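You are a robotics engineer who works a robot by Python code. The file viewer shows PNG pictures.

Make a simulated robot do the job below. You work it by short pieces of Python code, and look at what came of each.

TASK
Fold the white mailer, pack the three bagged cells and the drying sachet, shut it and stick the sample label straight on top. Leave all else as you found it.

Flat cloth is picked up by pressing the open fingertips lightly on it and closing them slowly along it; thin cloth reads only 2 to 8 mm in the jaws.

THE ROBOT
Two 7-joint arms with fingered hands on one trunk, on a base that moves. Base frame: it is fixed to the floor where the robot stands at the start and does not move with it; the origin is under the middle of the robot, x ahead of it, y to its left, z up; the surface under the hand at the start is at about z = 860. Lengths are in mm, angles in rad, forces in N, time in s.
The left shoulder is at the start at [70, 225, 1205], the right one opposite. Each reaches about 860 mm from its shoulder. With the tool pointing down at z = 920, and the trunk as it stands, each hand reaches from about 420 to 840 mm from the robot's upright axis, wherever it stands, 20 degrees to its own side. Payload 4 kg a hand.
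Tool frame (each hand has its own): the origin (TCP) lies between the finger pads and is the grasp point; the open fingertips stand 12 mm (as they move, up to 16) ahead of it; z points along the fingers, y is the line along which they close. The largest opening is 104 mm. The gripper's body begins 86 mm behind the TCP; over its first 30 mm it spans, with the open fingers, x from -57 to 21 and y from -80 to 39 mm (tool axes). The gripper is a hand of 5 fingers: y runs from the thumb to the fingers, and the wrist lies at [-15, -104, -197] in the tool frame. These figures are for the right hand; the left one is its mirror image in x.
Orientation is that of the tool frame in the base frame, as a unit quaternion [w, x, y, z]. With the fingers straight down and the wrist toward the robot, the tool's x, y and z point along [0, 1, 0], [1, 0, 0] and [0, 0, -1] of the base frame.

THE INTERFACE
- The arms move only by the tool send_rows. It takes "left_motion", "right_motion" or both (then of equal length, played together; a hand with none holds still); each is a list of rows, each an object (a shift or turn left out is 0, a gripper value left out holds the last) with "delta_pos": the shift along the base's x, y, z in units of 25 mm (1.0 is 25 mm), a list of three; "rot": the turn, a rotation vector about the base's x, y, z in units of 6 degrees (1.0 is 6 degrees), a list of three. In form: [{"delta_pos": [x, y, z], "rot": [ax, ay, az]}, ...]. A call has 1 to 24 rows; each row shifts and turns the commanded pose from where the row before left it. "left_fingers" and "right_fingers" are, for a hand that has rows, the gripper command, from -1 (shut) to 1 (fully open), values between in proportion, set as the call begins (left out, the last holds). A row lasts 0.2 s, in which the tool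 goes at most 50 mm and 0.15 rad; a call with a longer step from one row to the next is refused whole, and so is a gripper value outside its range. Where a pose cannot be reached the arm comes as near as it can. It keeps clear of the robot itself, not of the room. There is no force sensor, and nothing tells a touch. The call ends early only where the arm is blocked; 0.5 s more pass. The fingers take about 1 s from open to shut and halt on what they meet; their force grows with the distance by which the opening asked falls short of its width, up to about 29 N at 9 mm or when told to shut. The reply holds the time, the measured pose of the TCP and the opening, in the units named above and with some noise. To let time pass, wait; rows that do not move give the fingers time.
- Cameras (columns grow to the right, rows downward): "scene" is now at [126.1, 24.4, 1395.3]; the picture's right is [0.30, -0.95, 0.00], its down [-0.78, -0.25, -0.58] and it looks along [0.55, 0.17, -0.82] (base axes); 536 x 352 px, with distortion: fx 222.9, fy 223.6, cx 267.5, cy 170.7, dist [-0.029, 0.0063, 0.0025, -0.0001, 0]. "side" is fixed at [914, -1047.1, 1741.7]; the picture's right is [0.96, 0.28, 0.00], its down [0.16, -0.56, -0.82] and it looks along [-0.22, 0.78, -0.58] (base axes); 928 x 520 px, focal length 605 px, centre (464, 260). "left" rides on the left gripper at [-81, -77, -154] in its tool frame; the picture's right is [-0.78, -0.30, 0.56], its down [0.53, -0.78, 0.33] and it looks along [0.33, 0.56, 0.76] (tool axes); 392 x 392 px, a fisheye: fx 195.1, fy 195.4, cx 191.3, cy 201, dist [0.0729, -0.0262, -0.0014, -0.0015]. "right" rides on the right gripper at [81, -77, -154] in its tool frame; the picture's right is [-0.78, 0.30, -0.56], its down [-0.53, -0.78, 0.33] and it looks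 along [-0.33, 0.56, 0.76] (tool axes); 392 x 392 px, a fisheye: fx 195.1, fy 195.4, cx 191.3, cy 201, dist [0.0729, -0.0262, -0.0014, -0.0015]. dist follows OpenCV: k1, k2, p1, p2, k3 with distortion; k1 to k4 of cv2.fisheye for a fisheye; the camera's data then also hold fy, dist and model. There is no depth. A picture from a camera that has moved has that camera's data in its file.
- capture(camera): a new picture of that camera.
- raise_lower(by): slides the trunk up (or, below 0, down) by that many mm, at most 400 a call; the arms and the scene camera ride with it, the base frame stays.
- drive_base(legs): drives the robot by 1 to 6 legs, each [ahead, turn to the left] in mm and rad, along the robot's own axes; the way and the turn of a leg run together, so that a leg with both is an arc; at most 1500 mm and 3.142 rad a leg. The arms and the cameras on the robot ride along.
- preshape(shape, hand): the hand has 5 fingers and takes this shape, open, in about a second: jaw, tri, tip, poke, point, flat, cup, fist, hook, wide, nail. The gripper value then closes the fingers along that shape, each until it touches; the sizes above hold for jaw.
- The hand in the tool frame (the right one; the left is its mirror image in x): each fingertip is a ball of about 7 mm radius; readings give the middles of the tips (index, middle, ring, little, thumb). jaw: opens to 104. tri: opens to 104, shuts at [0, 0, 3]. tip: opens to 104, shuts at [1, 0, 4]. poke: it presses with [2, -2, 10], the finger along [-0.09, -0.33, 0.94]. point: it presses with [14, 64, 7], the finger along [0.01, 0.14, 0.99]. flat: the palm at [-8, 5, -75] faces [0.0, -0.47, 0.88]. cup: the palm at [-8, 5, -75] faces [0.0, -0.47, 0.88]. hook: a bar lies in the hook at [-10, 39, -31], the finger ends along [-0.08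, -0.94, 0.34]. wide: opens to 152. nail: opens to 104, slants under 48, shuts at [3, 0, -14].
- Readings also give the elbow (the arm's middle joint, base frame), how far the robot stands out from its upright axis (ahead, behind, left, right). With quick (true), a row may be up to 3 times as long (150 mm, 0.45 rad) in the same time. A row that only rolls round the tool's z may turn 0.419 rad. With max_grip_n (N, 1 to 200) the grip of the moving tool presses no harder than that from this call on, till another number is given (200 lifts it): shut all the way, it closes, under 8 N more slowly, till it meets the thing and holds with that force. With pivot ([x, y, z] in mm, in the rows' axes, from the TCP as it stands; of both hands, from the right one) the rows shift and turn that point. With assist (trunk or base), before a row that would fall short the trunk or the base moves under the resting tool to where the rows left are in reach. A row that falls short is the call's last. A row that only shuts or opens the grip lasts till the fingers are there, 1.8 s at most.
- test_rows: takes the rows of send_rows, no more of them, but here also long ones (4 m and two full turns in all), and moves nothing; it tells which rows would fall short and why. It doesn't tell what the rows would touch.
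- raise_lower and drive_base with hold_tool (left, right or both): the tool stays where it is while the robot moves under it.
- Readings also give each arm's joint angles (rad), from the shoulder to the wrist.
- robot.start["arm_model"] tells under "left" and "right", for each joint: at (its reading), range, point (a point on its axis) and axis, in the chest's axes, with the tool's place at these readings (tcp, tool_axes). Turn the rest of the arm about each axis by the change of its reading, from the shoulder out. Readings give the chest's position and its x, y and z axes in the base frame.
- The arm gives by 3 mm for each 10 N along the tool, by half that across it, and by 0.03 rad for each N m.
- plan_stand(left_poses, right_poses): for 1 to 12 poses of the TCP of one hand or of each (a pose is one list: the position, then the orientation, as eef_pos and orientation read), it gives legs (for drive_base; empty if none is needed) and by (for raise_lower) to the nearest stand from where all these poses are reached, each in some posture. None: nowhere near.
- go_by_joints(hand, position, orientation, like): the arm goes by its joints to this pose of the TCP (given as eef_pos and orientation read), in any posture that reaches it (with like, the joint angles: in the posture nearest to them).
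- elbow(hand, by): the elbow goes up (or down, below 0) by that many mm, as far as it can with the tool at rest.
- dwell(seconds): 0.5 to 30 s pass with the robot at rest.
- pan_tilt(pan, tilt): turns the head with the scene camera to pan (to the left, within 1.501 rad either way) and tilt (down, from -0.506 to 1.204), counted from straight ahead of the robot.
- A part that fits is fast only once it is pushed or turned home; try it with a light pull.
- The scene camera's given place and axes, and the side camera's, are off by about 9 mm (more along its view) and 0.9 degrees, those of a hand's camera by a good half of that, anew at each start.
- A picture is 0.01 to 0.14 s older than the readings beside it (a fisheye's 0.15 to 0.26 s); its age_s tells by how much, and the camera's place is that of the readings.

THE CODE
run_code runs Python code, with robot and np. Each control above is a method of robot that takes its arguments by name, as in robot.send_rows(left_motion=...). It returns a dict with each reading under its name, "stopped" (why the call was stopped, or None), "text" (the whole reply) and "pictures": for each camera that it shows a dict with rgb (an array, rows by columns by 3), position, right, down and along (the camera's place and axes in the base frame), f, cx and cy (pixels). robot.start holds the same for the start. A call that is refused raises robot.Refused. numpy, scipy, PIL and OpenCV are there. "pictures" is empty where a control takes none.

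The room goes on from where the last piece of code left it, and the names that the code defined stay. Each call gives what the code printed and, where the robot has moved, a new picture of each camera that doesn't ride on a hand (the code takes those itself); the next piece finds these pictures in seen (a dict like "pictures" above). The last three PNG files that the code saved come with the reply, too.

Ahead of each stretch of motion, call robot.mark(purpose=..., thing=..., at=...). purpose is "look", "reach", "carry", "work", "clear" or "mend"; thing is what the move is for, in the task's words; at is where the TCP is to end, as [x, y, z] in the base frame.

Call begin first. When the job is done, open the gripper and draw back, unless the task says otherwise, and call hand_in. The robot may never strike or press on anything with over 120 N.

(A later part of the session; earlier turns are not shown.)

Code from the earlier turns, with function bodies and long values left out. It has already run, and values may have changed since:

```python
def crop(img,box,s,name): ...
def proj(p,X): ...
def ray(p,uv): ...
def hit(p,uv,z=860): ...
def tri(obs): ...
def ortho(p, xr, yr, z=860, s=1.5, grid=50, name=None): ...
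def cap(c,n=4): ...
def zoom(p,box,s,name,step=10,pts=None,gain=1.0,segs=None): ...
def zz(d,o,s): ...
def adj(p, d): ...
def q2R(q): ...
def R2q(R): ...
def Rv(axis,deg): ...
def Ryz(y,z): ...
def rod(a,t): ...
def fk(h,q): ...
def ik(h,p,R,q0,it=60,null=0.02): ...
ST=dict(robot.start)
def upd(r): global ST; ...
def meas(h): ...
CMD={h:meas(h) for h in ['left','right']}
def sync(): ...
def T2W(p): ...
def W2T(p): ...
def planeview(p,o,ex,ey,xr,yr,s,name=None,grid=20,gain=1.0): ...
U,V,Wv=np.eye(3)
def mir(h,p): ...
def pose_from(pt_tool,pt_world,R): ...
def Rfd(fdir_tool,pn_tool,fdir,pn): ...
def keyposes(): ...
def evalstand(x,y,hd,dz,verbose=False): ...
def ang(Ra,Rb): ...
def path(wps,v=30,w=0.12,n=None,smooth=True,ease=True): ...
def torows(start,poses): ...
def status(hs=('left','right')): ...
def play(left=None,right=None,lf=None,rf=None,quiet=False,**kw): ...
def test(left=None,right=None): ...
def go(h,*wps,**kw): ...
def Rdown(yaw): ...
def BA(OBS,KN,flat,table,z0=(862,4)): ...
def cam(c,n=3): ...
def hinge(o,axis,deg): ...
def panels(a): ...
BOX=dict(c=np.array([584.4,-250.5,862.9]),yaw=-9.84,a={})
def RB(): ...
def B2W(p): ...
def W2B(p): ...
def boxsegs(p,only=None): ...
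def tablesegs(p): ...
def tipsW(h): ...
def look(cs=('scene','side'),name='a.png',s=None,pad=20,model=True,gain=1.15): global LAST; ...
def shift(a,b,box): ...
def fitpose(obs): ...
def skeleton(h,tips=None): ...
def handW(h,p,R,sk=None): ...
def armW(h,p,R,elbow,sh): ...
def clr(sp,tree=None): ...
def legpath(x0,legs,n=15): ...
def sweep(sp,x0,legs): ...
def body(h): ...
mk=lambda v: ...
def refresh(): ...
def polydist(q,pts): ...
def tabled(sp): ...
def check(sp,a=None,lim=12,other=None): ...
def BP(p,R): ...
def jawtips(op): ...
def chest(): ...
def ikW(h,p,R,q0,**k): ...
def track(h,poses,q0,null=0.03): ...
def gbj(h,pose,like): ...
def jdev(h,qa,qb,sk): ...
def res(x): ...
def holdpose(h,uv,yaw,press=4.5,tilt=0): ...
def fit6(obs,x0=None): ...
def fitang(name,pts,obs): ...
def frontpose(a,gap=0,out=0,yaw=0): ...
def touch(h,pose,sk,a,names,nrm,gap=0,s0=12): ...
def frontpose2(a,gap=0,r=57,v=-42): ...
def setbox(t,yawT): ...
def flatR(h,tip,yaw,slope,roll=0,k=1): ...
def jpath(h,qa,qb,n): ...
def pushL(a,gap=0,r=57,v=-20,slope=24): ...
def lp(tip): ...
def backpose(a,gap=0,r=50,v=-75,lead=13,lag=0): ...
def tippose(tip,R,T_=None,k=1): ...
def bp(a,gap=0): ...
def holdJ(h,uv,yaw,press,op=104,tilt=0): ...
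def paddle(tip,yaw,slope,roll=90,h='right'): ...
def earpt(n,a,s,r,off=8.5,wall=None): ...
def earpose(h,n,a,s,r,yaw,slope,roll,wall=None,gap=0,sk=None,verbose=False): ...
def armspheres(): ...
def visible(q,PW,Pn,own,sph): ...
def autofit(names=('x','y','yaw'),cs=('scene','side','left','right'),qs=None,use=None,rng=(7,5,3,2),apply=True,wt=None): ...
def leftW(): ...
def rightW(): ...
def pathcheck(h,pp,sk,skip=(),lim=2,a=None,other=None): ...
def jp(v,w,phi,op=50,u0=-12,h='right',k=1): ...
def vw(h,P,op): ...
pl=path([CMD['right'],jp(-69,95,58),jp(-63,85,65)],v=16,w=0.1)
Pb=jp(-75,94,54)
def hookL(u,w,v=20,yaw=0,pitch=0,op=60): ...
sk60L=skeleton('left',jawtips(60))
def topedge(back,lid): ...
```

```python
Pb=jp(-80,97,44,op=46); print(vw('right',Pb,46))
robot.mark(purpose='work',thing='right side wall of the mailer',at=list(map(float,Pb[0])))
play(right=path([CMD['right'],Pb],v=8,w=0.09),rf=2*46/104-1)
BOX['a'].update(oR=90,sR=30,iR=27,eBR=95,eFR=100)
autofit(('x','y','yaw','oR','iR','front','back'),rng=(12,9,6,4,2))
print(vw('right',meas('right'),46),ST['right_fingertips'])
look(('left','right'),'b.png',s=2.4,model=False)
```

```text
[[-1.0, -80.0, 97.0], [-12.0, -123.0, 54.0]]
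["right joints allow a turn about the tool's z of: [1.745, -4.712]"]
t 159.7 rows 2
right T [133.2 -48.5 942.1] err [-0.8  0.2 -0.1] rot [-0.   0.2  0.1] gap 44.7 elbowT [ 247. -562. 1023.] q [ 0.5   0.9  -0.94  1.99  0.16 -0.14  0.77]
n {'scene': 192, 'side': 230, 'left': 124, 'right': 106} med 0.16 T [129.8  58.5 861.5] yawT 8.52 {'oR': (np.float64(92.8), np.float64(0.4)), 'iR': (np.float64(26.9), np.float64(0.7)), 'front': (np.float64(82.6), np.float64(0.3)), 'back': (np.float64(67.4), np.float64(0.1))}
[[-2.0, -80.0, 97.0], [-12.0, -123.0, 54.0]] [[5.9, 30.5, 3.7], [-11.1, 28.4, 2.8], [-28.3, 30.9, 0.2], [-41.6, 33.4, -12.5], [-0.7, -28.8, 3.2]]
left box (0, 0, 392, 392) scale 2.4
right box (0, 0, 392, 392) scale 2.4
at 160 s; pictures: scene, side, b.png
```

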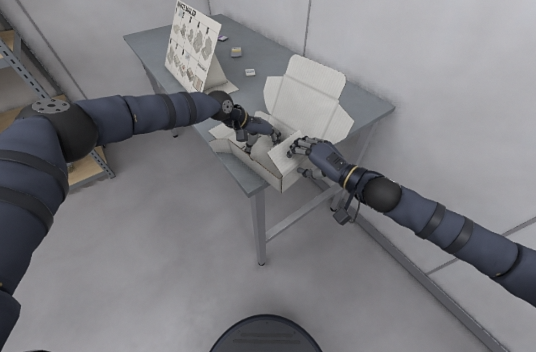

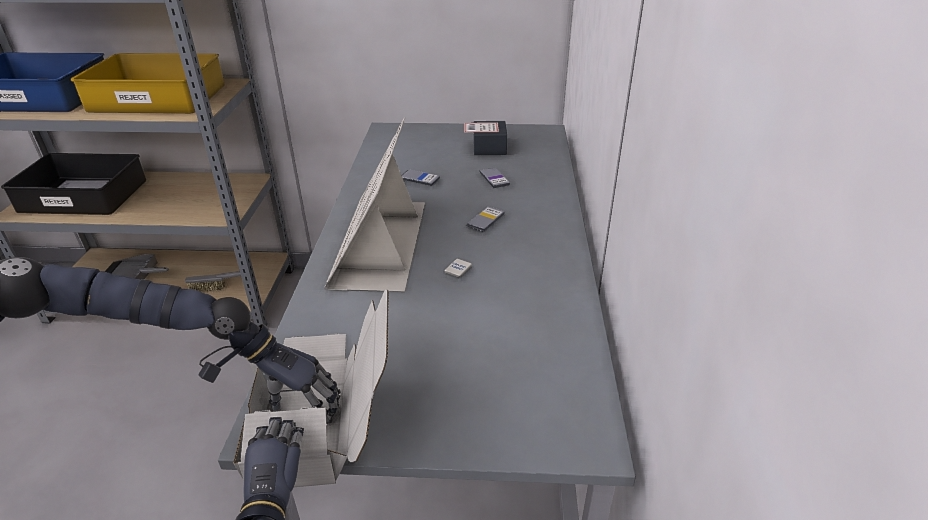

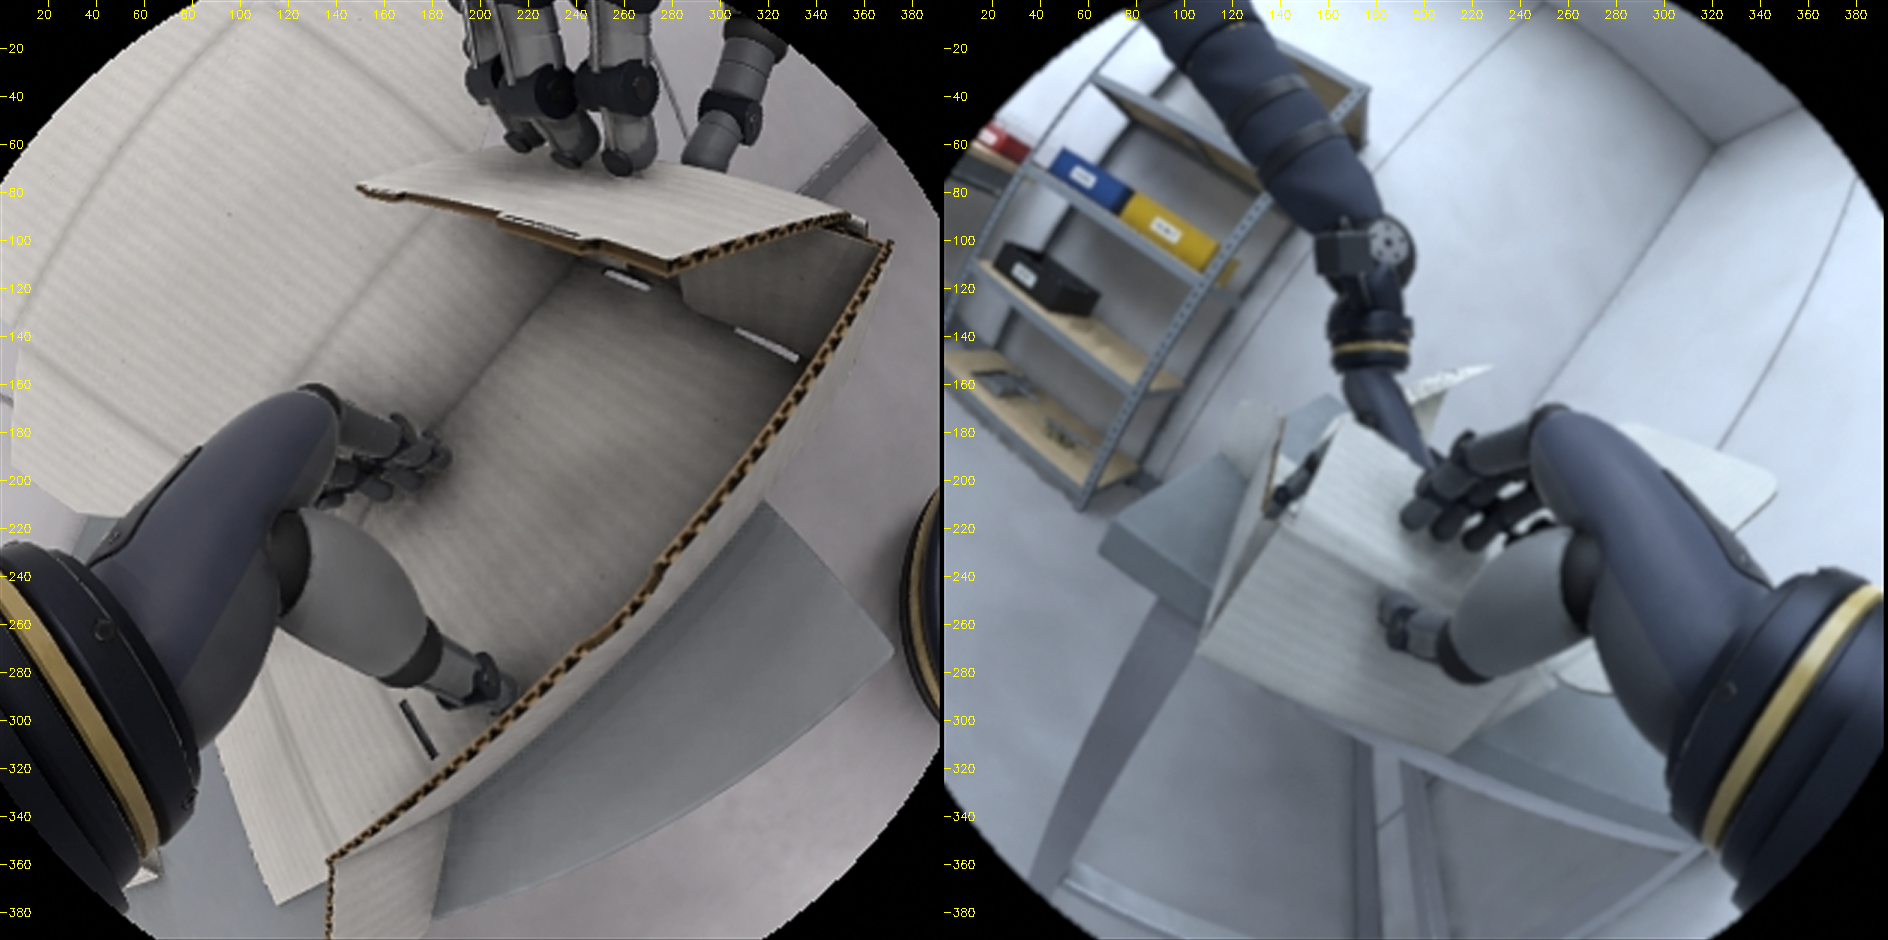

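```python
wp=[CMD['left'],(CMD['left'][0]+[0,0,30],CMD['left'][1]),(B2W([8,42,115]),CMD['left'][1]),hookL(128,250,10,0,13),hookL(168,278,10,0,13),hookL(190,272,10,0,13)]
pp=path(wp,v=36)
pathcheck('left',pp[1:],sk60L,lim=3,other=rightW())
r=test(left=pp+[hookL(188,232,10,0,13),hookL(100,245,10,0,8),hookL(20,238,10,0,0)])
if 'every row' in r['text']:
    robot.mark(purpose='reach',thing='lid of the mailer, to pull the back wall upright',at=list(map(float,pp[-1][0])))
    play(left=pp,lf=2*60/104-1)
    autofit(('x','y','yaw','oR','iR','front','back'),rng=(12,9,6,4,2))
    look(('scene','side'),'a.png')
    look(('left','right'),'b.png',s=2)
```

```text
pathcheck 10 []
every row is in reach
left fingertips at the last pose, as now bent (base frame): [[467.0, -451.0, 1102.0], [459.0, -436.0, 1103.0], [456.0, -420.0, 1106.0], [449.0, -405.0, 1124.0], [363.0, -481.0, 1103.0]]
["left joints allow a turn about the tool's z of: [0.349, -1.047]"]
t 162.4 rows 11
left T [ 280.1   80.6 1132.6] err [-0.3  0.3  0.1] rot [-0.1  0.2 -0.3] gap 59.9 elbowT [-165.    0. 1289.] q [ 1.84 -0.04 -1.86  0.74  2.03 -0.71 -0.07]
n {'scene': 225, 'side': 241, 'left': 153, 'right': 114} med 0.19 T [131.6  62.2 861.5] yawT 8.7 {'oR': (np.float64(92.5), np.float64(0.5)), 'iR': (np.float64(23.4), np.float64(1.2)), 'front': (np.float64(81.1), np.float64(0.3)), 'back': (np.float64(67.4), np.float64(0.1))}
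scene box (186, 32, 372, 211) scale 4.469
side box (214, 267, 407, 509) scale 3.306
left box (0, 0, 392, 392) scale 2
right box (0, 0, 392, 392) scale 2
at 162 s; pictures: scene, side, a.png, b.png
```

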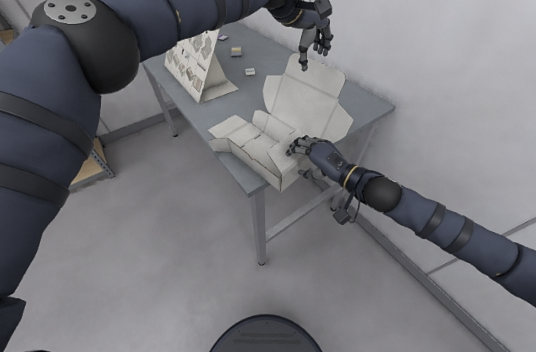

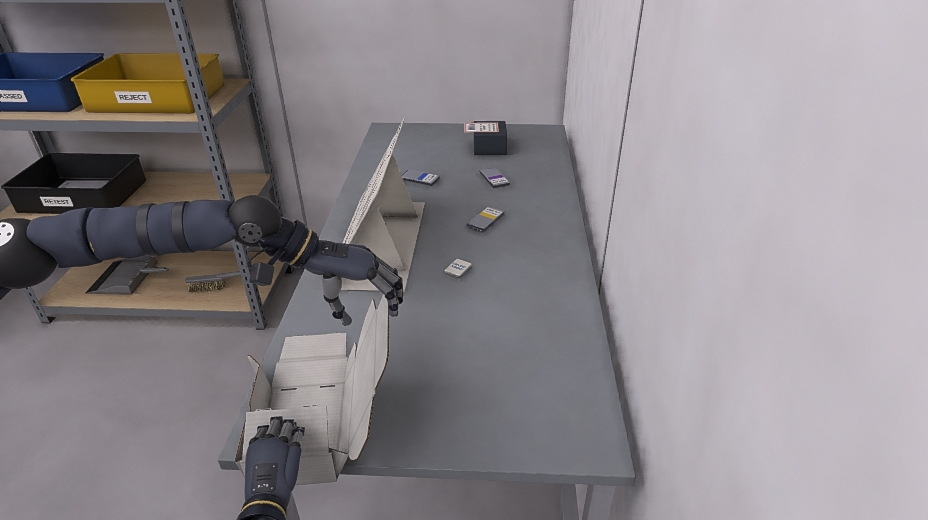

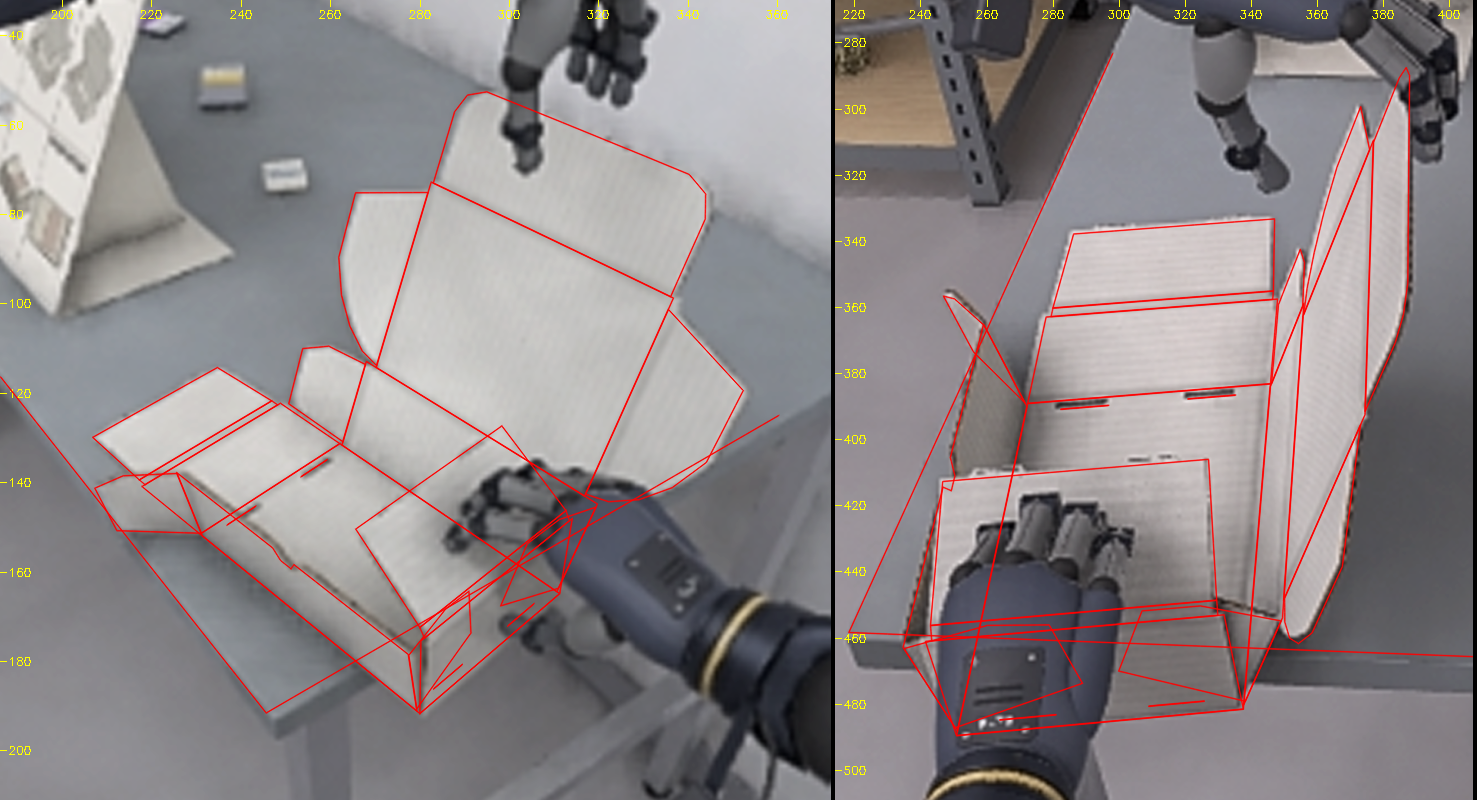

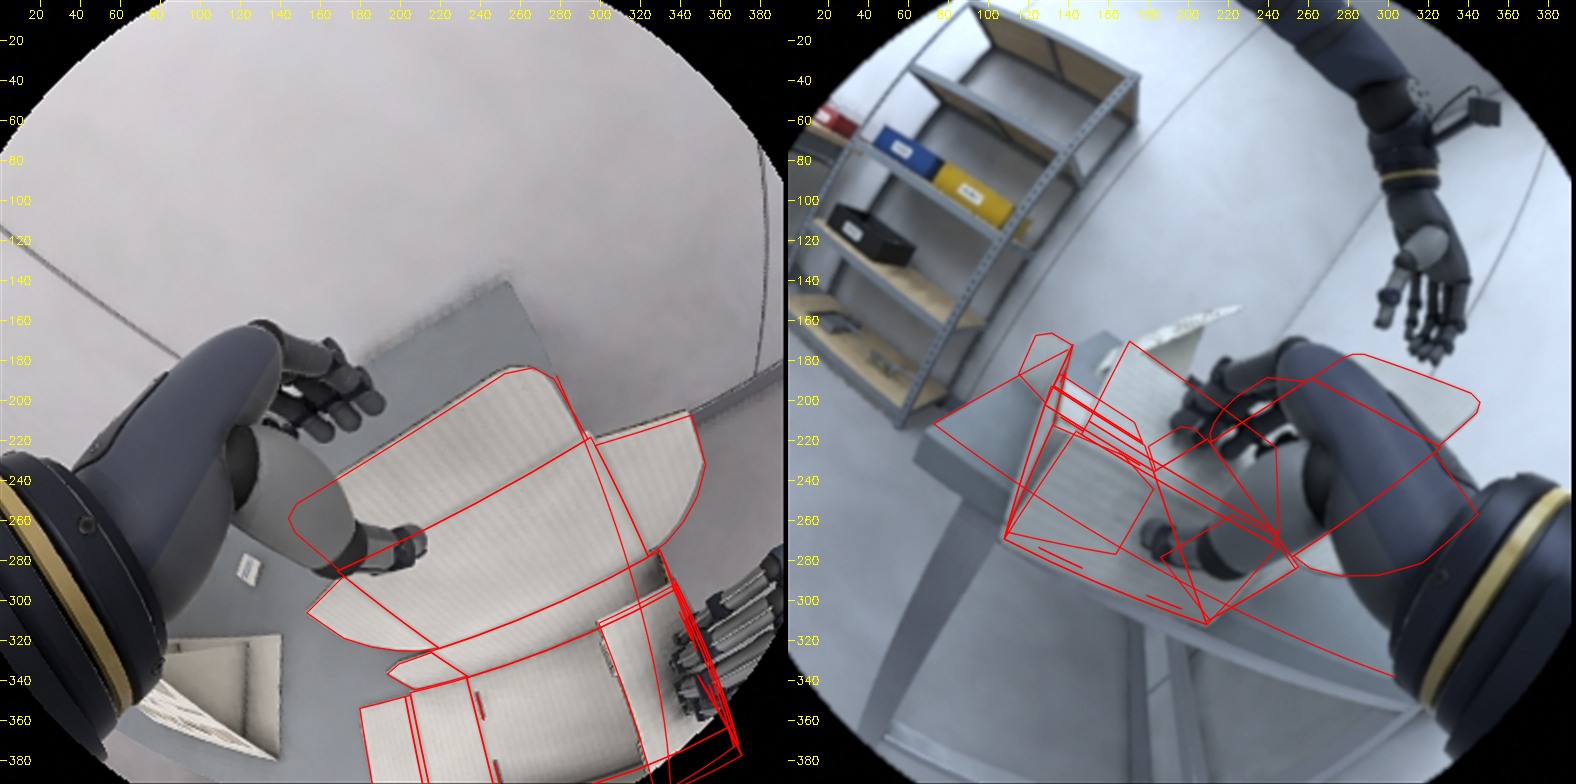

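```python
wp=[CMD['left'],hookL(189,240,6,0,13),hookL(178,230,6,0,12),hookL(140,238,6,0,10),hookL(100,242,6,0,8)]
pp=path(wp,v=22)
robot.mark(purpose='work',thing='back wall of the mailer, pulled upright by the lid',at=list(map(float,pp[-1][0])))
play(left=pp)
BOX['a'].update(back=79,lid=8)
autofit(('x','y','yaw','oR','iR','back','lid'),rng=(12,9,6,4,2))
look(('scene','side'),'a.png')
look(('left','right'),'b.png',s=2)
```

```text
["left joints allow a turn about the tool's z of: [1.047, -1.745]"]
t 164.2 rows 7
left T [ 194.2   66.4 1105.7] err [ 0.2 -0.5 -0.1] rot [-0.  -0.1 -0.1] gap 60.1 elbowT [-245.   42. 1317.] q [ 1.93  0.23 -1.92  1.24  1.83 -0.68  0.23]
n {'scene': 224, 'side': 192, 'left': 225, 'right': 122} med 0.21 T [130.7  63.  861.5] yawT 9.71 {'oR': (np.float64(92.5), np.float64(0.4)), 'iR': (np.float64(23.3), np.float64(1.1)), 'back': (np.float64(82.5), np.float64(0.3)), 'lid': (np.float64(4.8), np.float64(0.5))}
scene box (185, 33, 361, 211) scale 4.494
side box (215, 260, 365, 509) scale 3.213
left box (0, 0, 392, 392) scale 2
right box (0, 0, 392, 392) scale 2
at 164 s; pictures: scene, side, a.png, b.png
```

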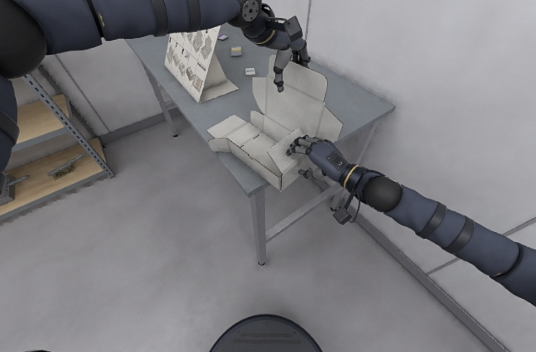

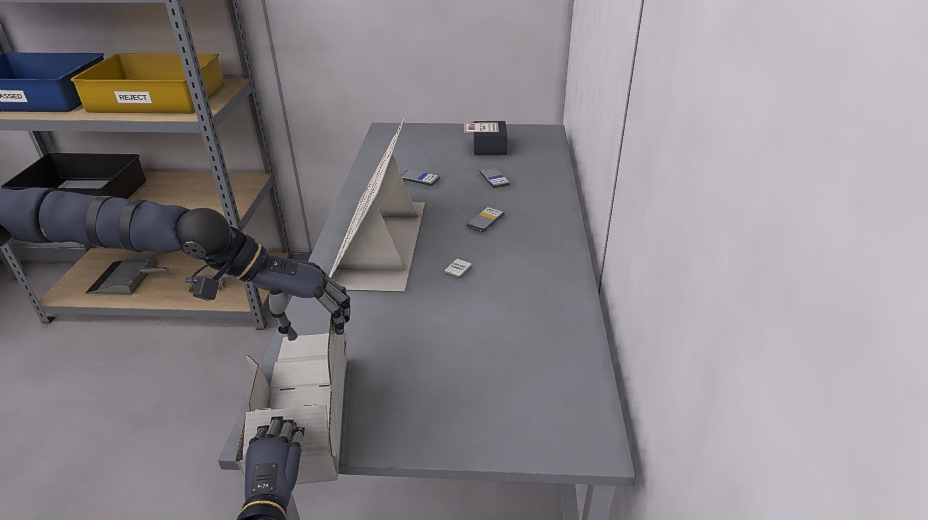

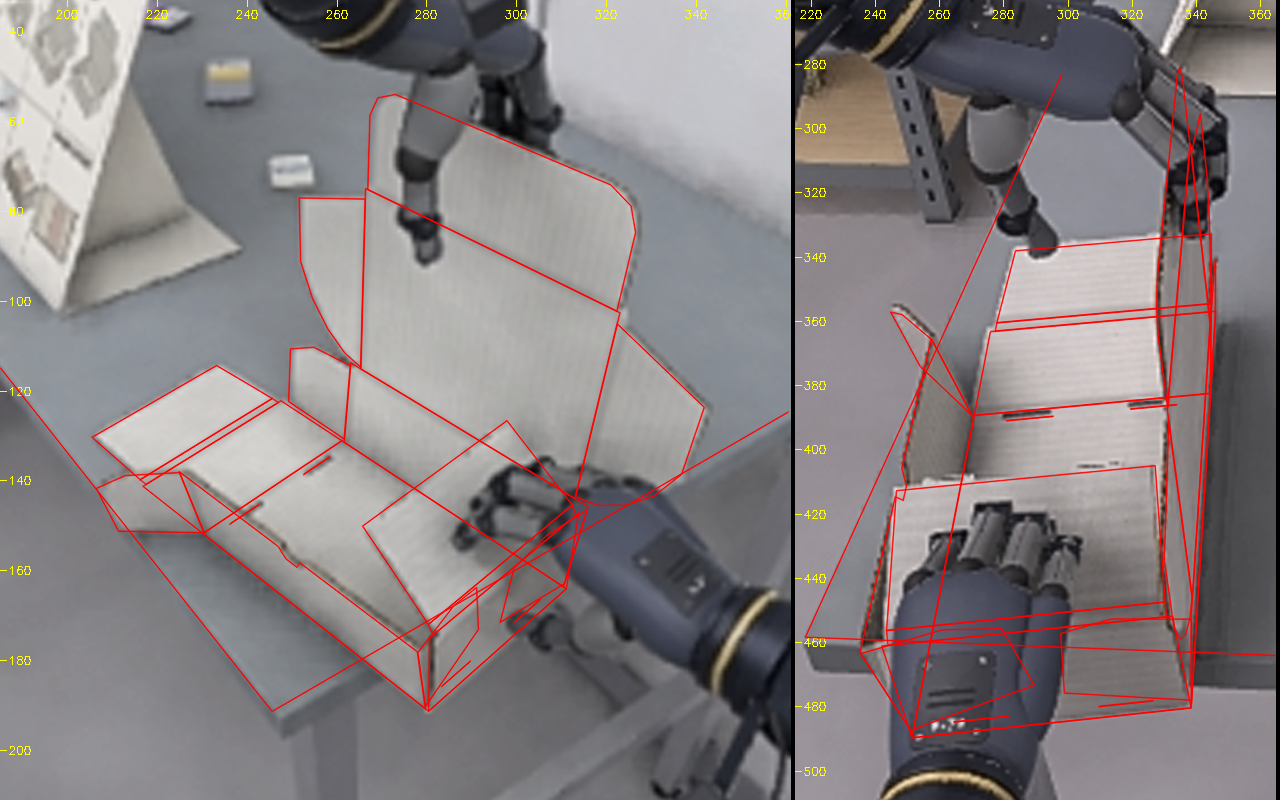

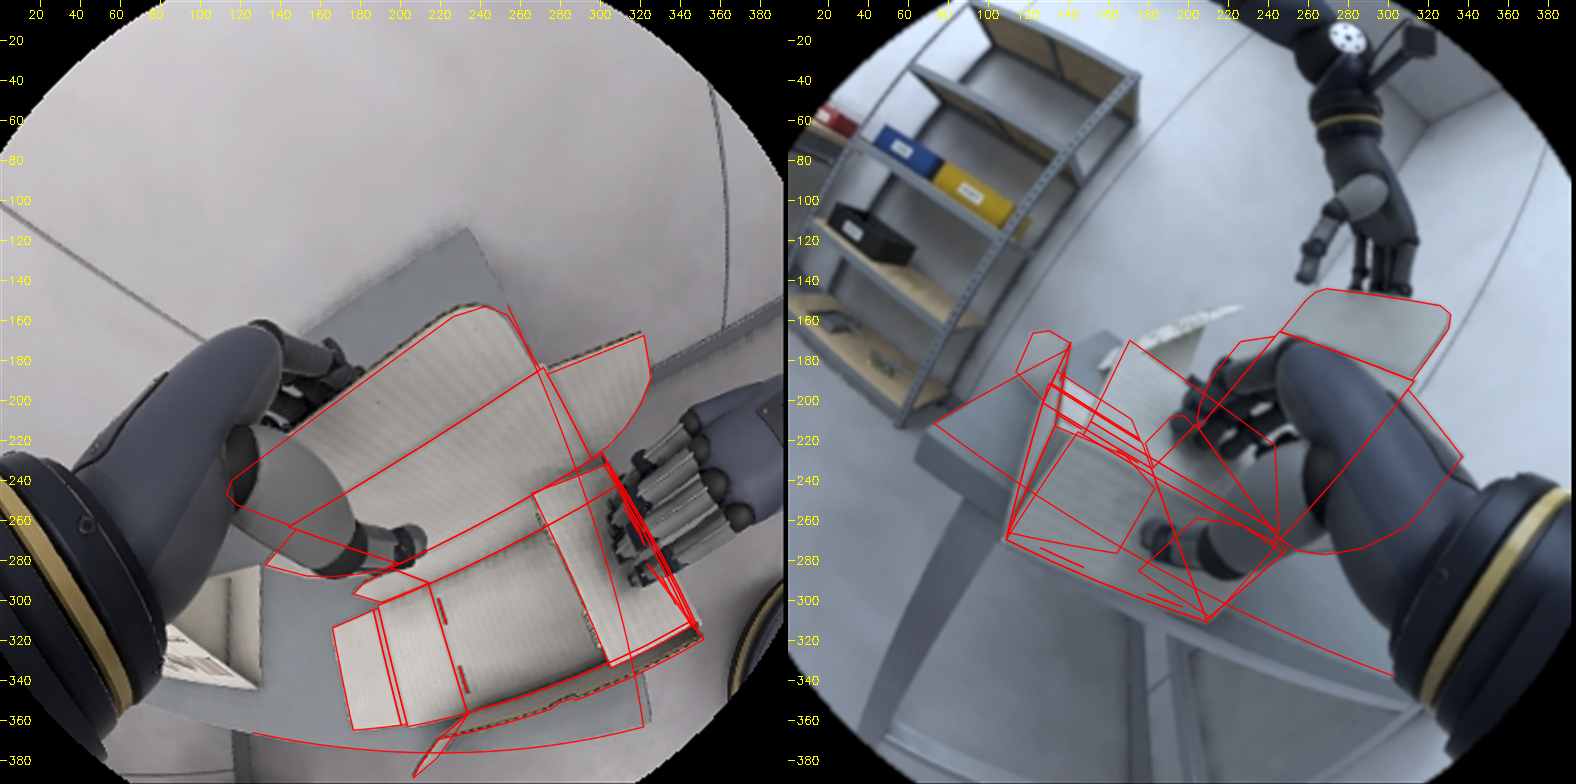

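```python
def ft(f,t,u0=-12,h='right'):
    d=np.array(f,float)-t; op=np.linalg.norm(d)-15; return jp(f[0],f[1],np.degrees(np.arctan2(d[0],d[1])),op=op,u0=u0,h=h),op
pl=path([CMD['left'],hookL(74,243,6,0,6)],v=14)
robot.mark(purpose='work',thing='back wall of the mailer, pulled upright by the lid',at=list(map(float,pl[-1][0])))
play(left=pl,quiet=True)
BOX['a'].update(back=86,lid=8)
autofit(('x','y','yaw','oR','iR','back','lid','front'),rng=(9,6,4,2))
print(vw('right',meas('right'),46))
PA,op=ft((-69,88),(-121.5,40)); print(op,vw('right',PA,op),check(handW('right',*PA,skeleton('right',jawtips(op))),dict(oR=90,sR=42,iR=42),lim=10))
robot.mark(purpose='work',thing='right inner wall of the mailer',at=list(map(float,PA[0])))
play(right=path([CMD['right'],PA],n=3),rf=2*op/104-1)
BOX['a'].update(oR=91,sR=42,iR=40)
autofit(('x','y','yaw','oR','iR','back','lid','front'),rng=(9,6,4,2))
print(vw('right',meas('right'),op))
look(('scene','side'),'a.png')
look(('left','right'),'b.png',s=2.4,model=False)
```

```text
["left joints allow a turn about the tool's z of: [1.222, -1.745]"]
n {'scene': 224, 'side': 187, 'left': 190, 'right': 146} med 0.22 T [128.1  64.4 861.5] yawT 10.18 {'oR': (np.float64(91.7), np.float64(0.4)), 'iR': (np.float64(23.0), np.float64(1.0)), 'back': (np.float64(87.9), np.float64(0.4)), 'lid': (np.float64(4.6), np.float64(0.5)), 'front': (np.float64(82.2), np.float64(0.3))}
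[[-1.0, -85.0, 99.0], [-13.0, -128.0, 56.0]]
56.13543420827625 [[-1.0, -69.0, 88.0], [-12.0, -122.0, 41.0]] ['oR:thumb 2.4', 'iR:mid -1.5']
["right joints allow a turn about the tool's z of: [1.92, -4.887]"]
t 166.4 rows 3
right T [133.3 -35.2 931.5] err [-0.6  1.   0.1] rot [ 0.   0.  -0.2] gap 57.1 elbowT [ 257. -544. 1035.] q [ 0.65  0.89 -1.08  1.95  0.23 -0.17  0.76]
n {'scene': 229, 'side': 188, 'left': 203, 'right': 147} med 0.23 T [126.5  78.4 861.5] yawT 11.25 {'oR': (np.float64(91.6), np.float64(0.4)), 'iR': (np.float64(23.8), np.float64(0.8)), 'back': (np.float64(88.8), np.float64(0.4)), 'lid': (np.float64(3.5), np.float64(0.5)), 'front': (np.float64(82.5), np.float64(0.3))}
[[-4.0, -82.0, 88.0], [-16.0, -135.0, 41.0]]
scene box (181, 35, 352, 207) scale 4.651
side box (218, 255, 363, 502) scale 3.239
left box (0, 0, 392, 392) scale 2.4
right box (0, 0, 392, 392) scale 2.4
at 166 s; pictures: scene, side, a.png, b.png
```

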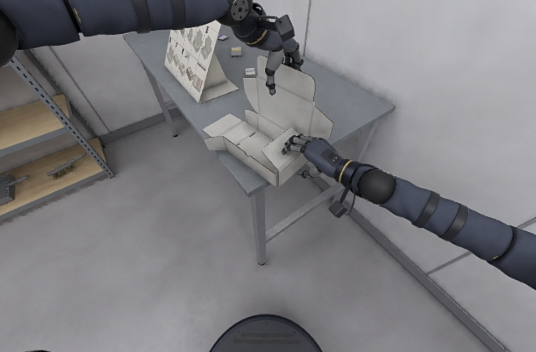

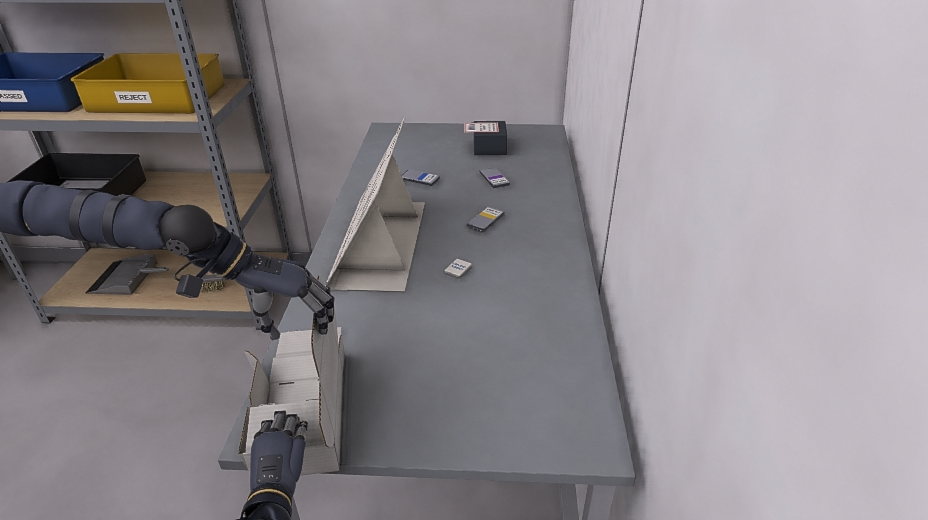

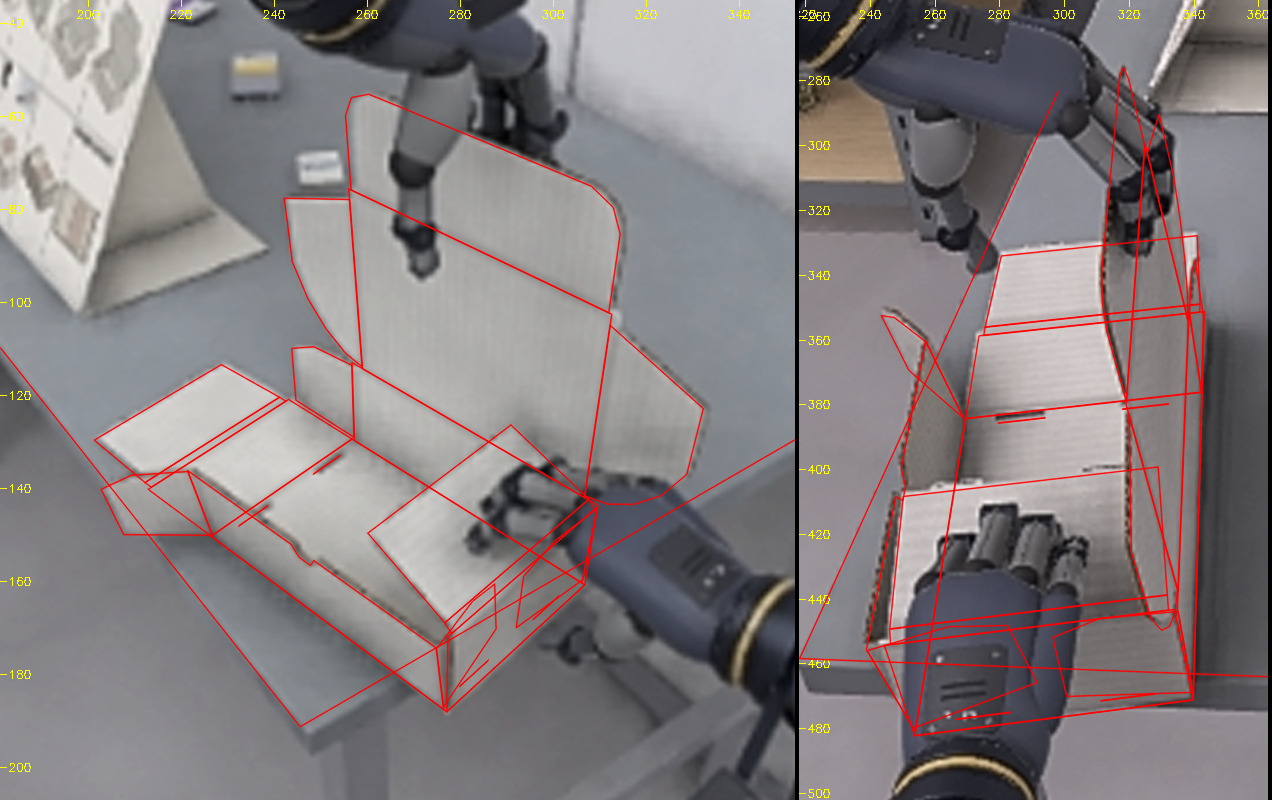

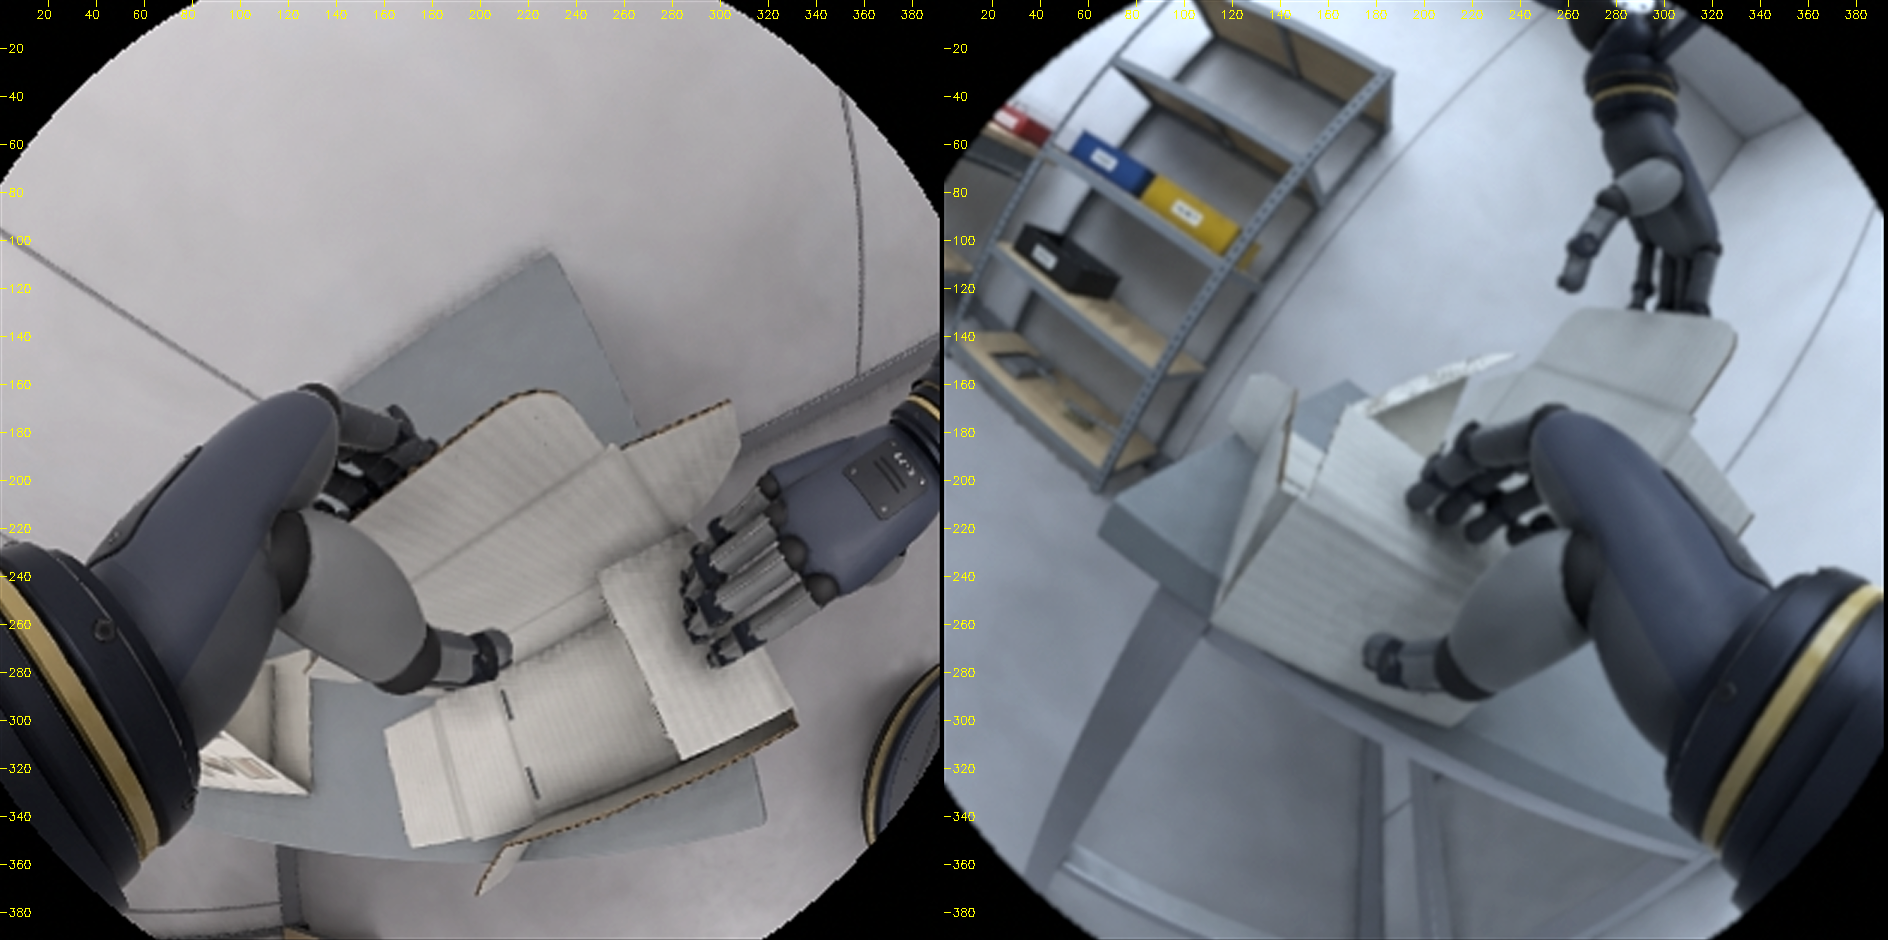

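```python
def tipsB(h):
    p,R=meas(h); return W2B(p+np.array(ST[h+'_fingertips'])@R.T).round(1)
print(tipsB('right'),ST['right_fingertips'])
BOX['a'].update(sR=35,iR=32)
autofit(('x','y','yaw','oR','sR','iR'),rng=(6,4,3,2),apply=False)
autofit(('x','y','z','yaw','oR','iR'),cs=('right',),use=('oR','iR','front','sR'),rng=(8,6,4,2),apply=False)
q=cam('right'); zoom(q,(60,150,300,330),5,'a.png',step=20,segs=boxsegs(q))
q=cam('scene'); zoom(q,(245,115,325,195),11,'b.png',step=10,segs=boxsegs(q))
```

```text
[[ -21.1  -83.5   90.4]
 [  -3.3  -81.6   91.7]
 [  13.6  -86.8   94.3]
 [  26.7  -93.5  105. ]
 [ -15.3 -137.7   44.6]] [[6.4, 35.2, 4.6], [-11.4, 37.8, 5.1], [-28.4, 36.0, 0.0], [-41.6, 38.5, -12.3], [-0.7, -35.6, 1.8]]
n {'scene': 229, 'side': 187, 'left': 202, 'right': 147} med 0.22 T [126.4  78.5 861.5] yawT 11.27 {'oR': (np.float64(92.2), np.float64(0.9)), 'sR': (np.float64(28.7), np.float64(12.1)), 'iR': (np.float64(37.4), np.float64(12.0))}
n {'right': 54} med 0.1 T [125.4  72.  870.2] yawT 10.96 {'z': (np.float64(870.2), np.float64(3.3)), 'oR': (np.float64(85.6), np.float64(5.1)), 'iR': (np.float64(44.4), np.float64(6.1))}
at 166 s; pictures: a.png, b.png
```

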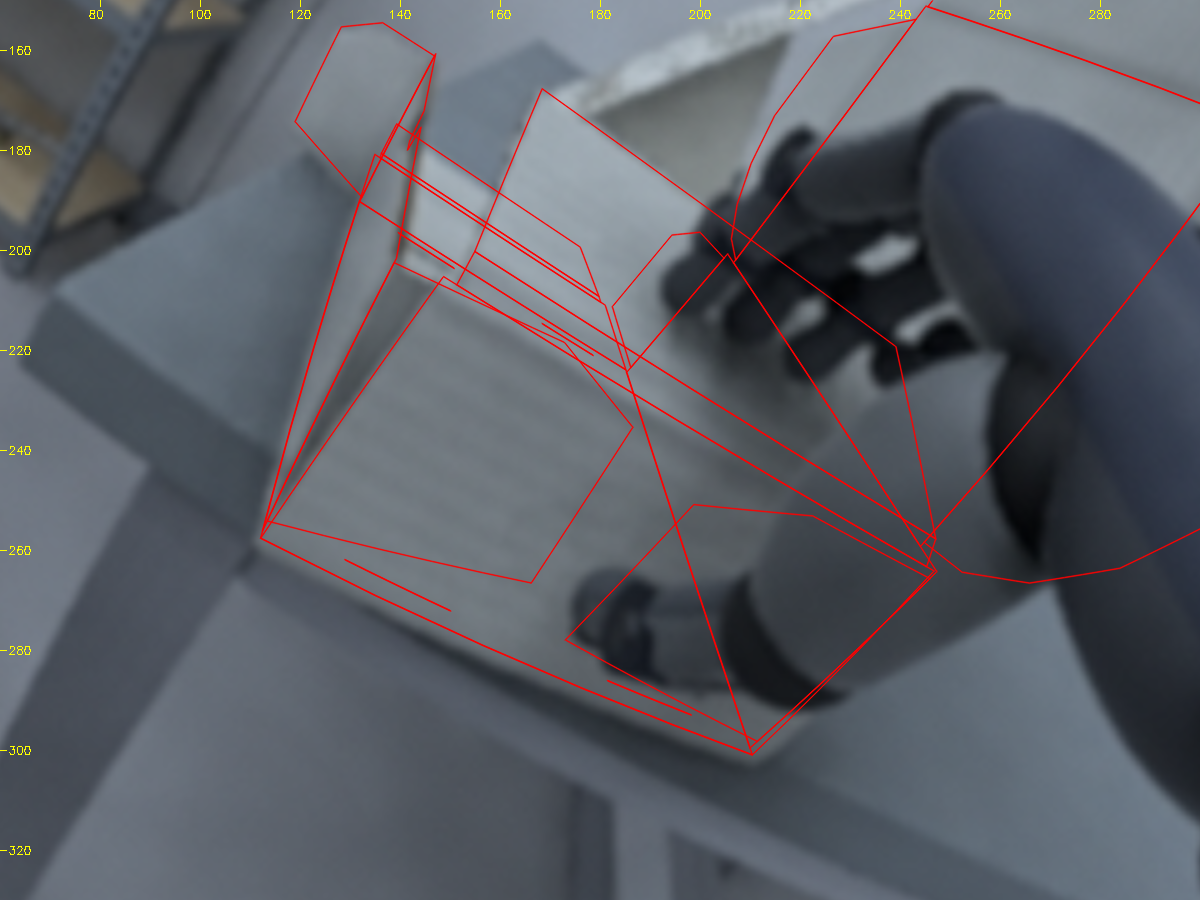

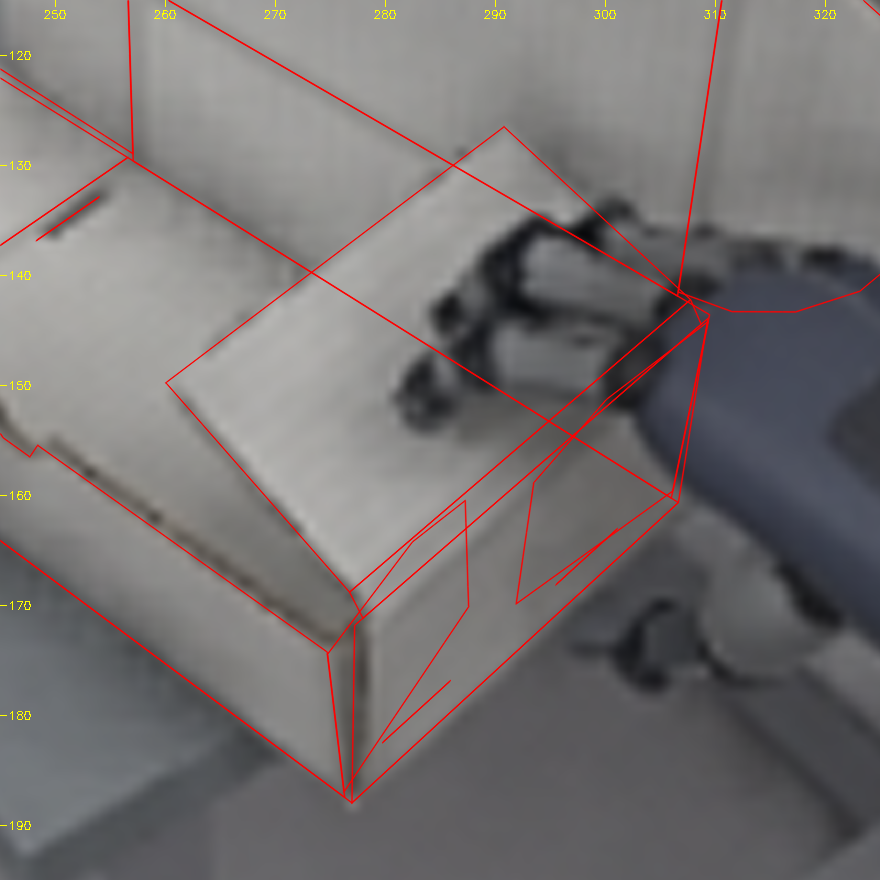

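```python
PA,op=ft((-80,70),(-121.5,41),u0=-14); print(op,vw('right',PA,op),check(handW('right',*PA,skeleton('right',jawtips(op))),dict(oR=90,sR=60,iR=60),lim=8))
robot.mark(purpose='work',thing='right inner wall of the mailer',at=list(map(float,PA[0])))
play(right=path([CMD['right'],PA],n=3),rf=2*op/104-1)
BOX['a'].update(oR=91,sR=58,iR=58)
autofit(('x','y','yaw','oR','iR','back','lid','front'),rng=(12,9,6,4,2))
print(tipsB('right'))
look(('scene','side'),'a.png',model=False)
look(('left','right'),'b.png',s=2.4,model=False)
```

```text
35.62854925829892 [[-3.0, -80.0, 70.0], [-14.0, -122.0, 42.0]] ['oR:thumb 2.2', 'iR:idx -0.8']
["right joints allow a turn about the tool's z of: [2.269, -5.061]"]
t 167.5 rows 3
right T [132.4 -24.5 924.2] err [-0.7  2.3  1. ] rot [ 0.4 -0.1 -0.1] gap 38.9 elbowT [ 279. -505. 1070.] q [ 0.9   0.89 -1.32  1.92  0.39 -0.26  0.74]
n {'scene': 213, 'side': 174, 'left': 201, 'right': 153} med 0.22 T [126.   78.9 861.5] yawT 11.27 {'oR': (np.float64(94.6), np.float64(0.8)), 'iR': (np.float64(47.6), np.float64(0.6)), 'back': (np.float64(89.1), np.float64(0.4)), 'lid': (np.float64(3.2), np.float64(0.5)), 'front': (np.float64(83.9), np.float64(0.3))}
[[ -20.1  -80.5   73.8]
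 [  -2.9  -78.9   76.5]
 [  13.9  -82.9   74.8]
 [  29.6  -90.1   86.6]
 [ -14.1 -121.    47.1]]
scene box (181, 35, 351, 207) scale 4.651
side box (219, 255, 362, 501) scale 3.252
left box (0, 0, 392, 392) scale 2.4
right box (0, 0, 392, 392) scale 2.4
at 168 s; pictures: scene, side, a.png, b.png
```

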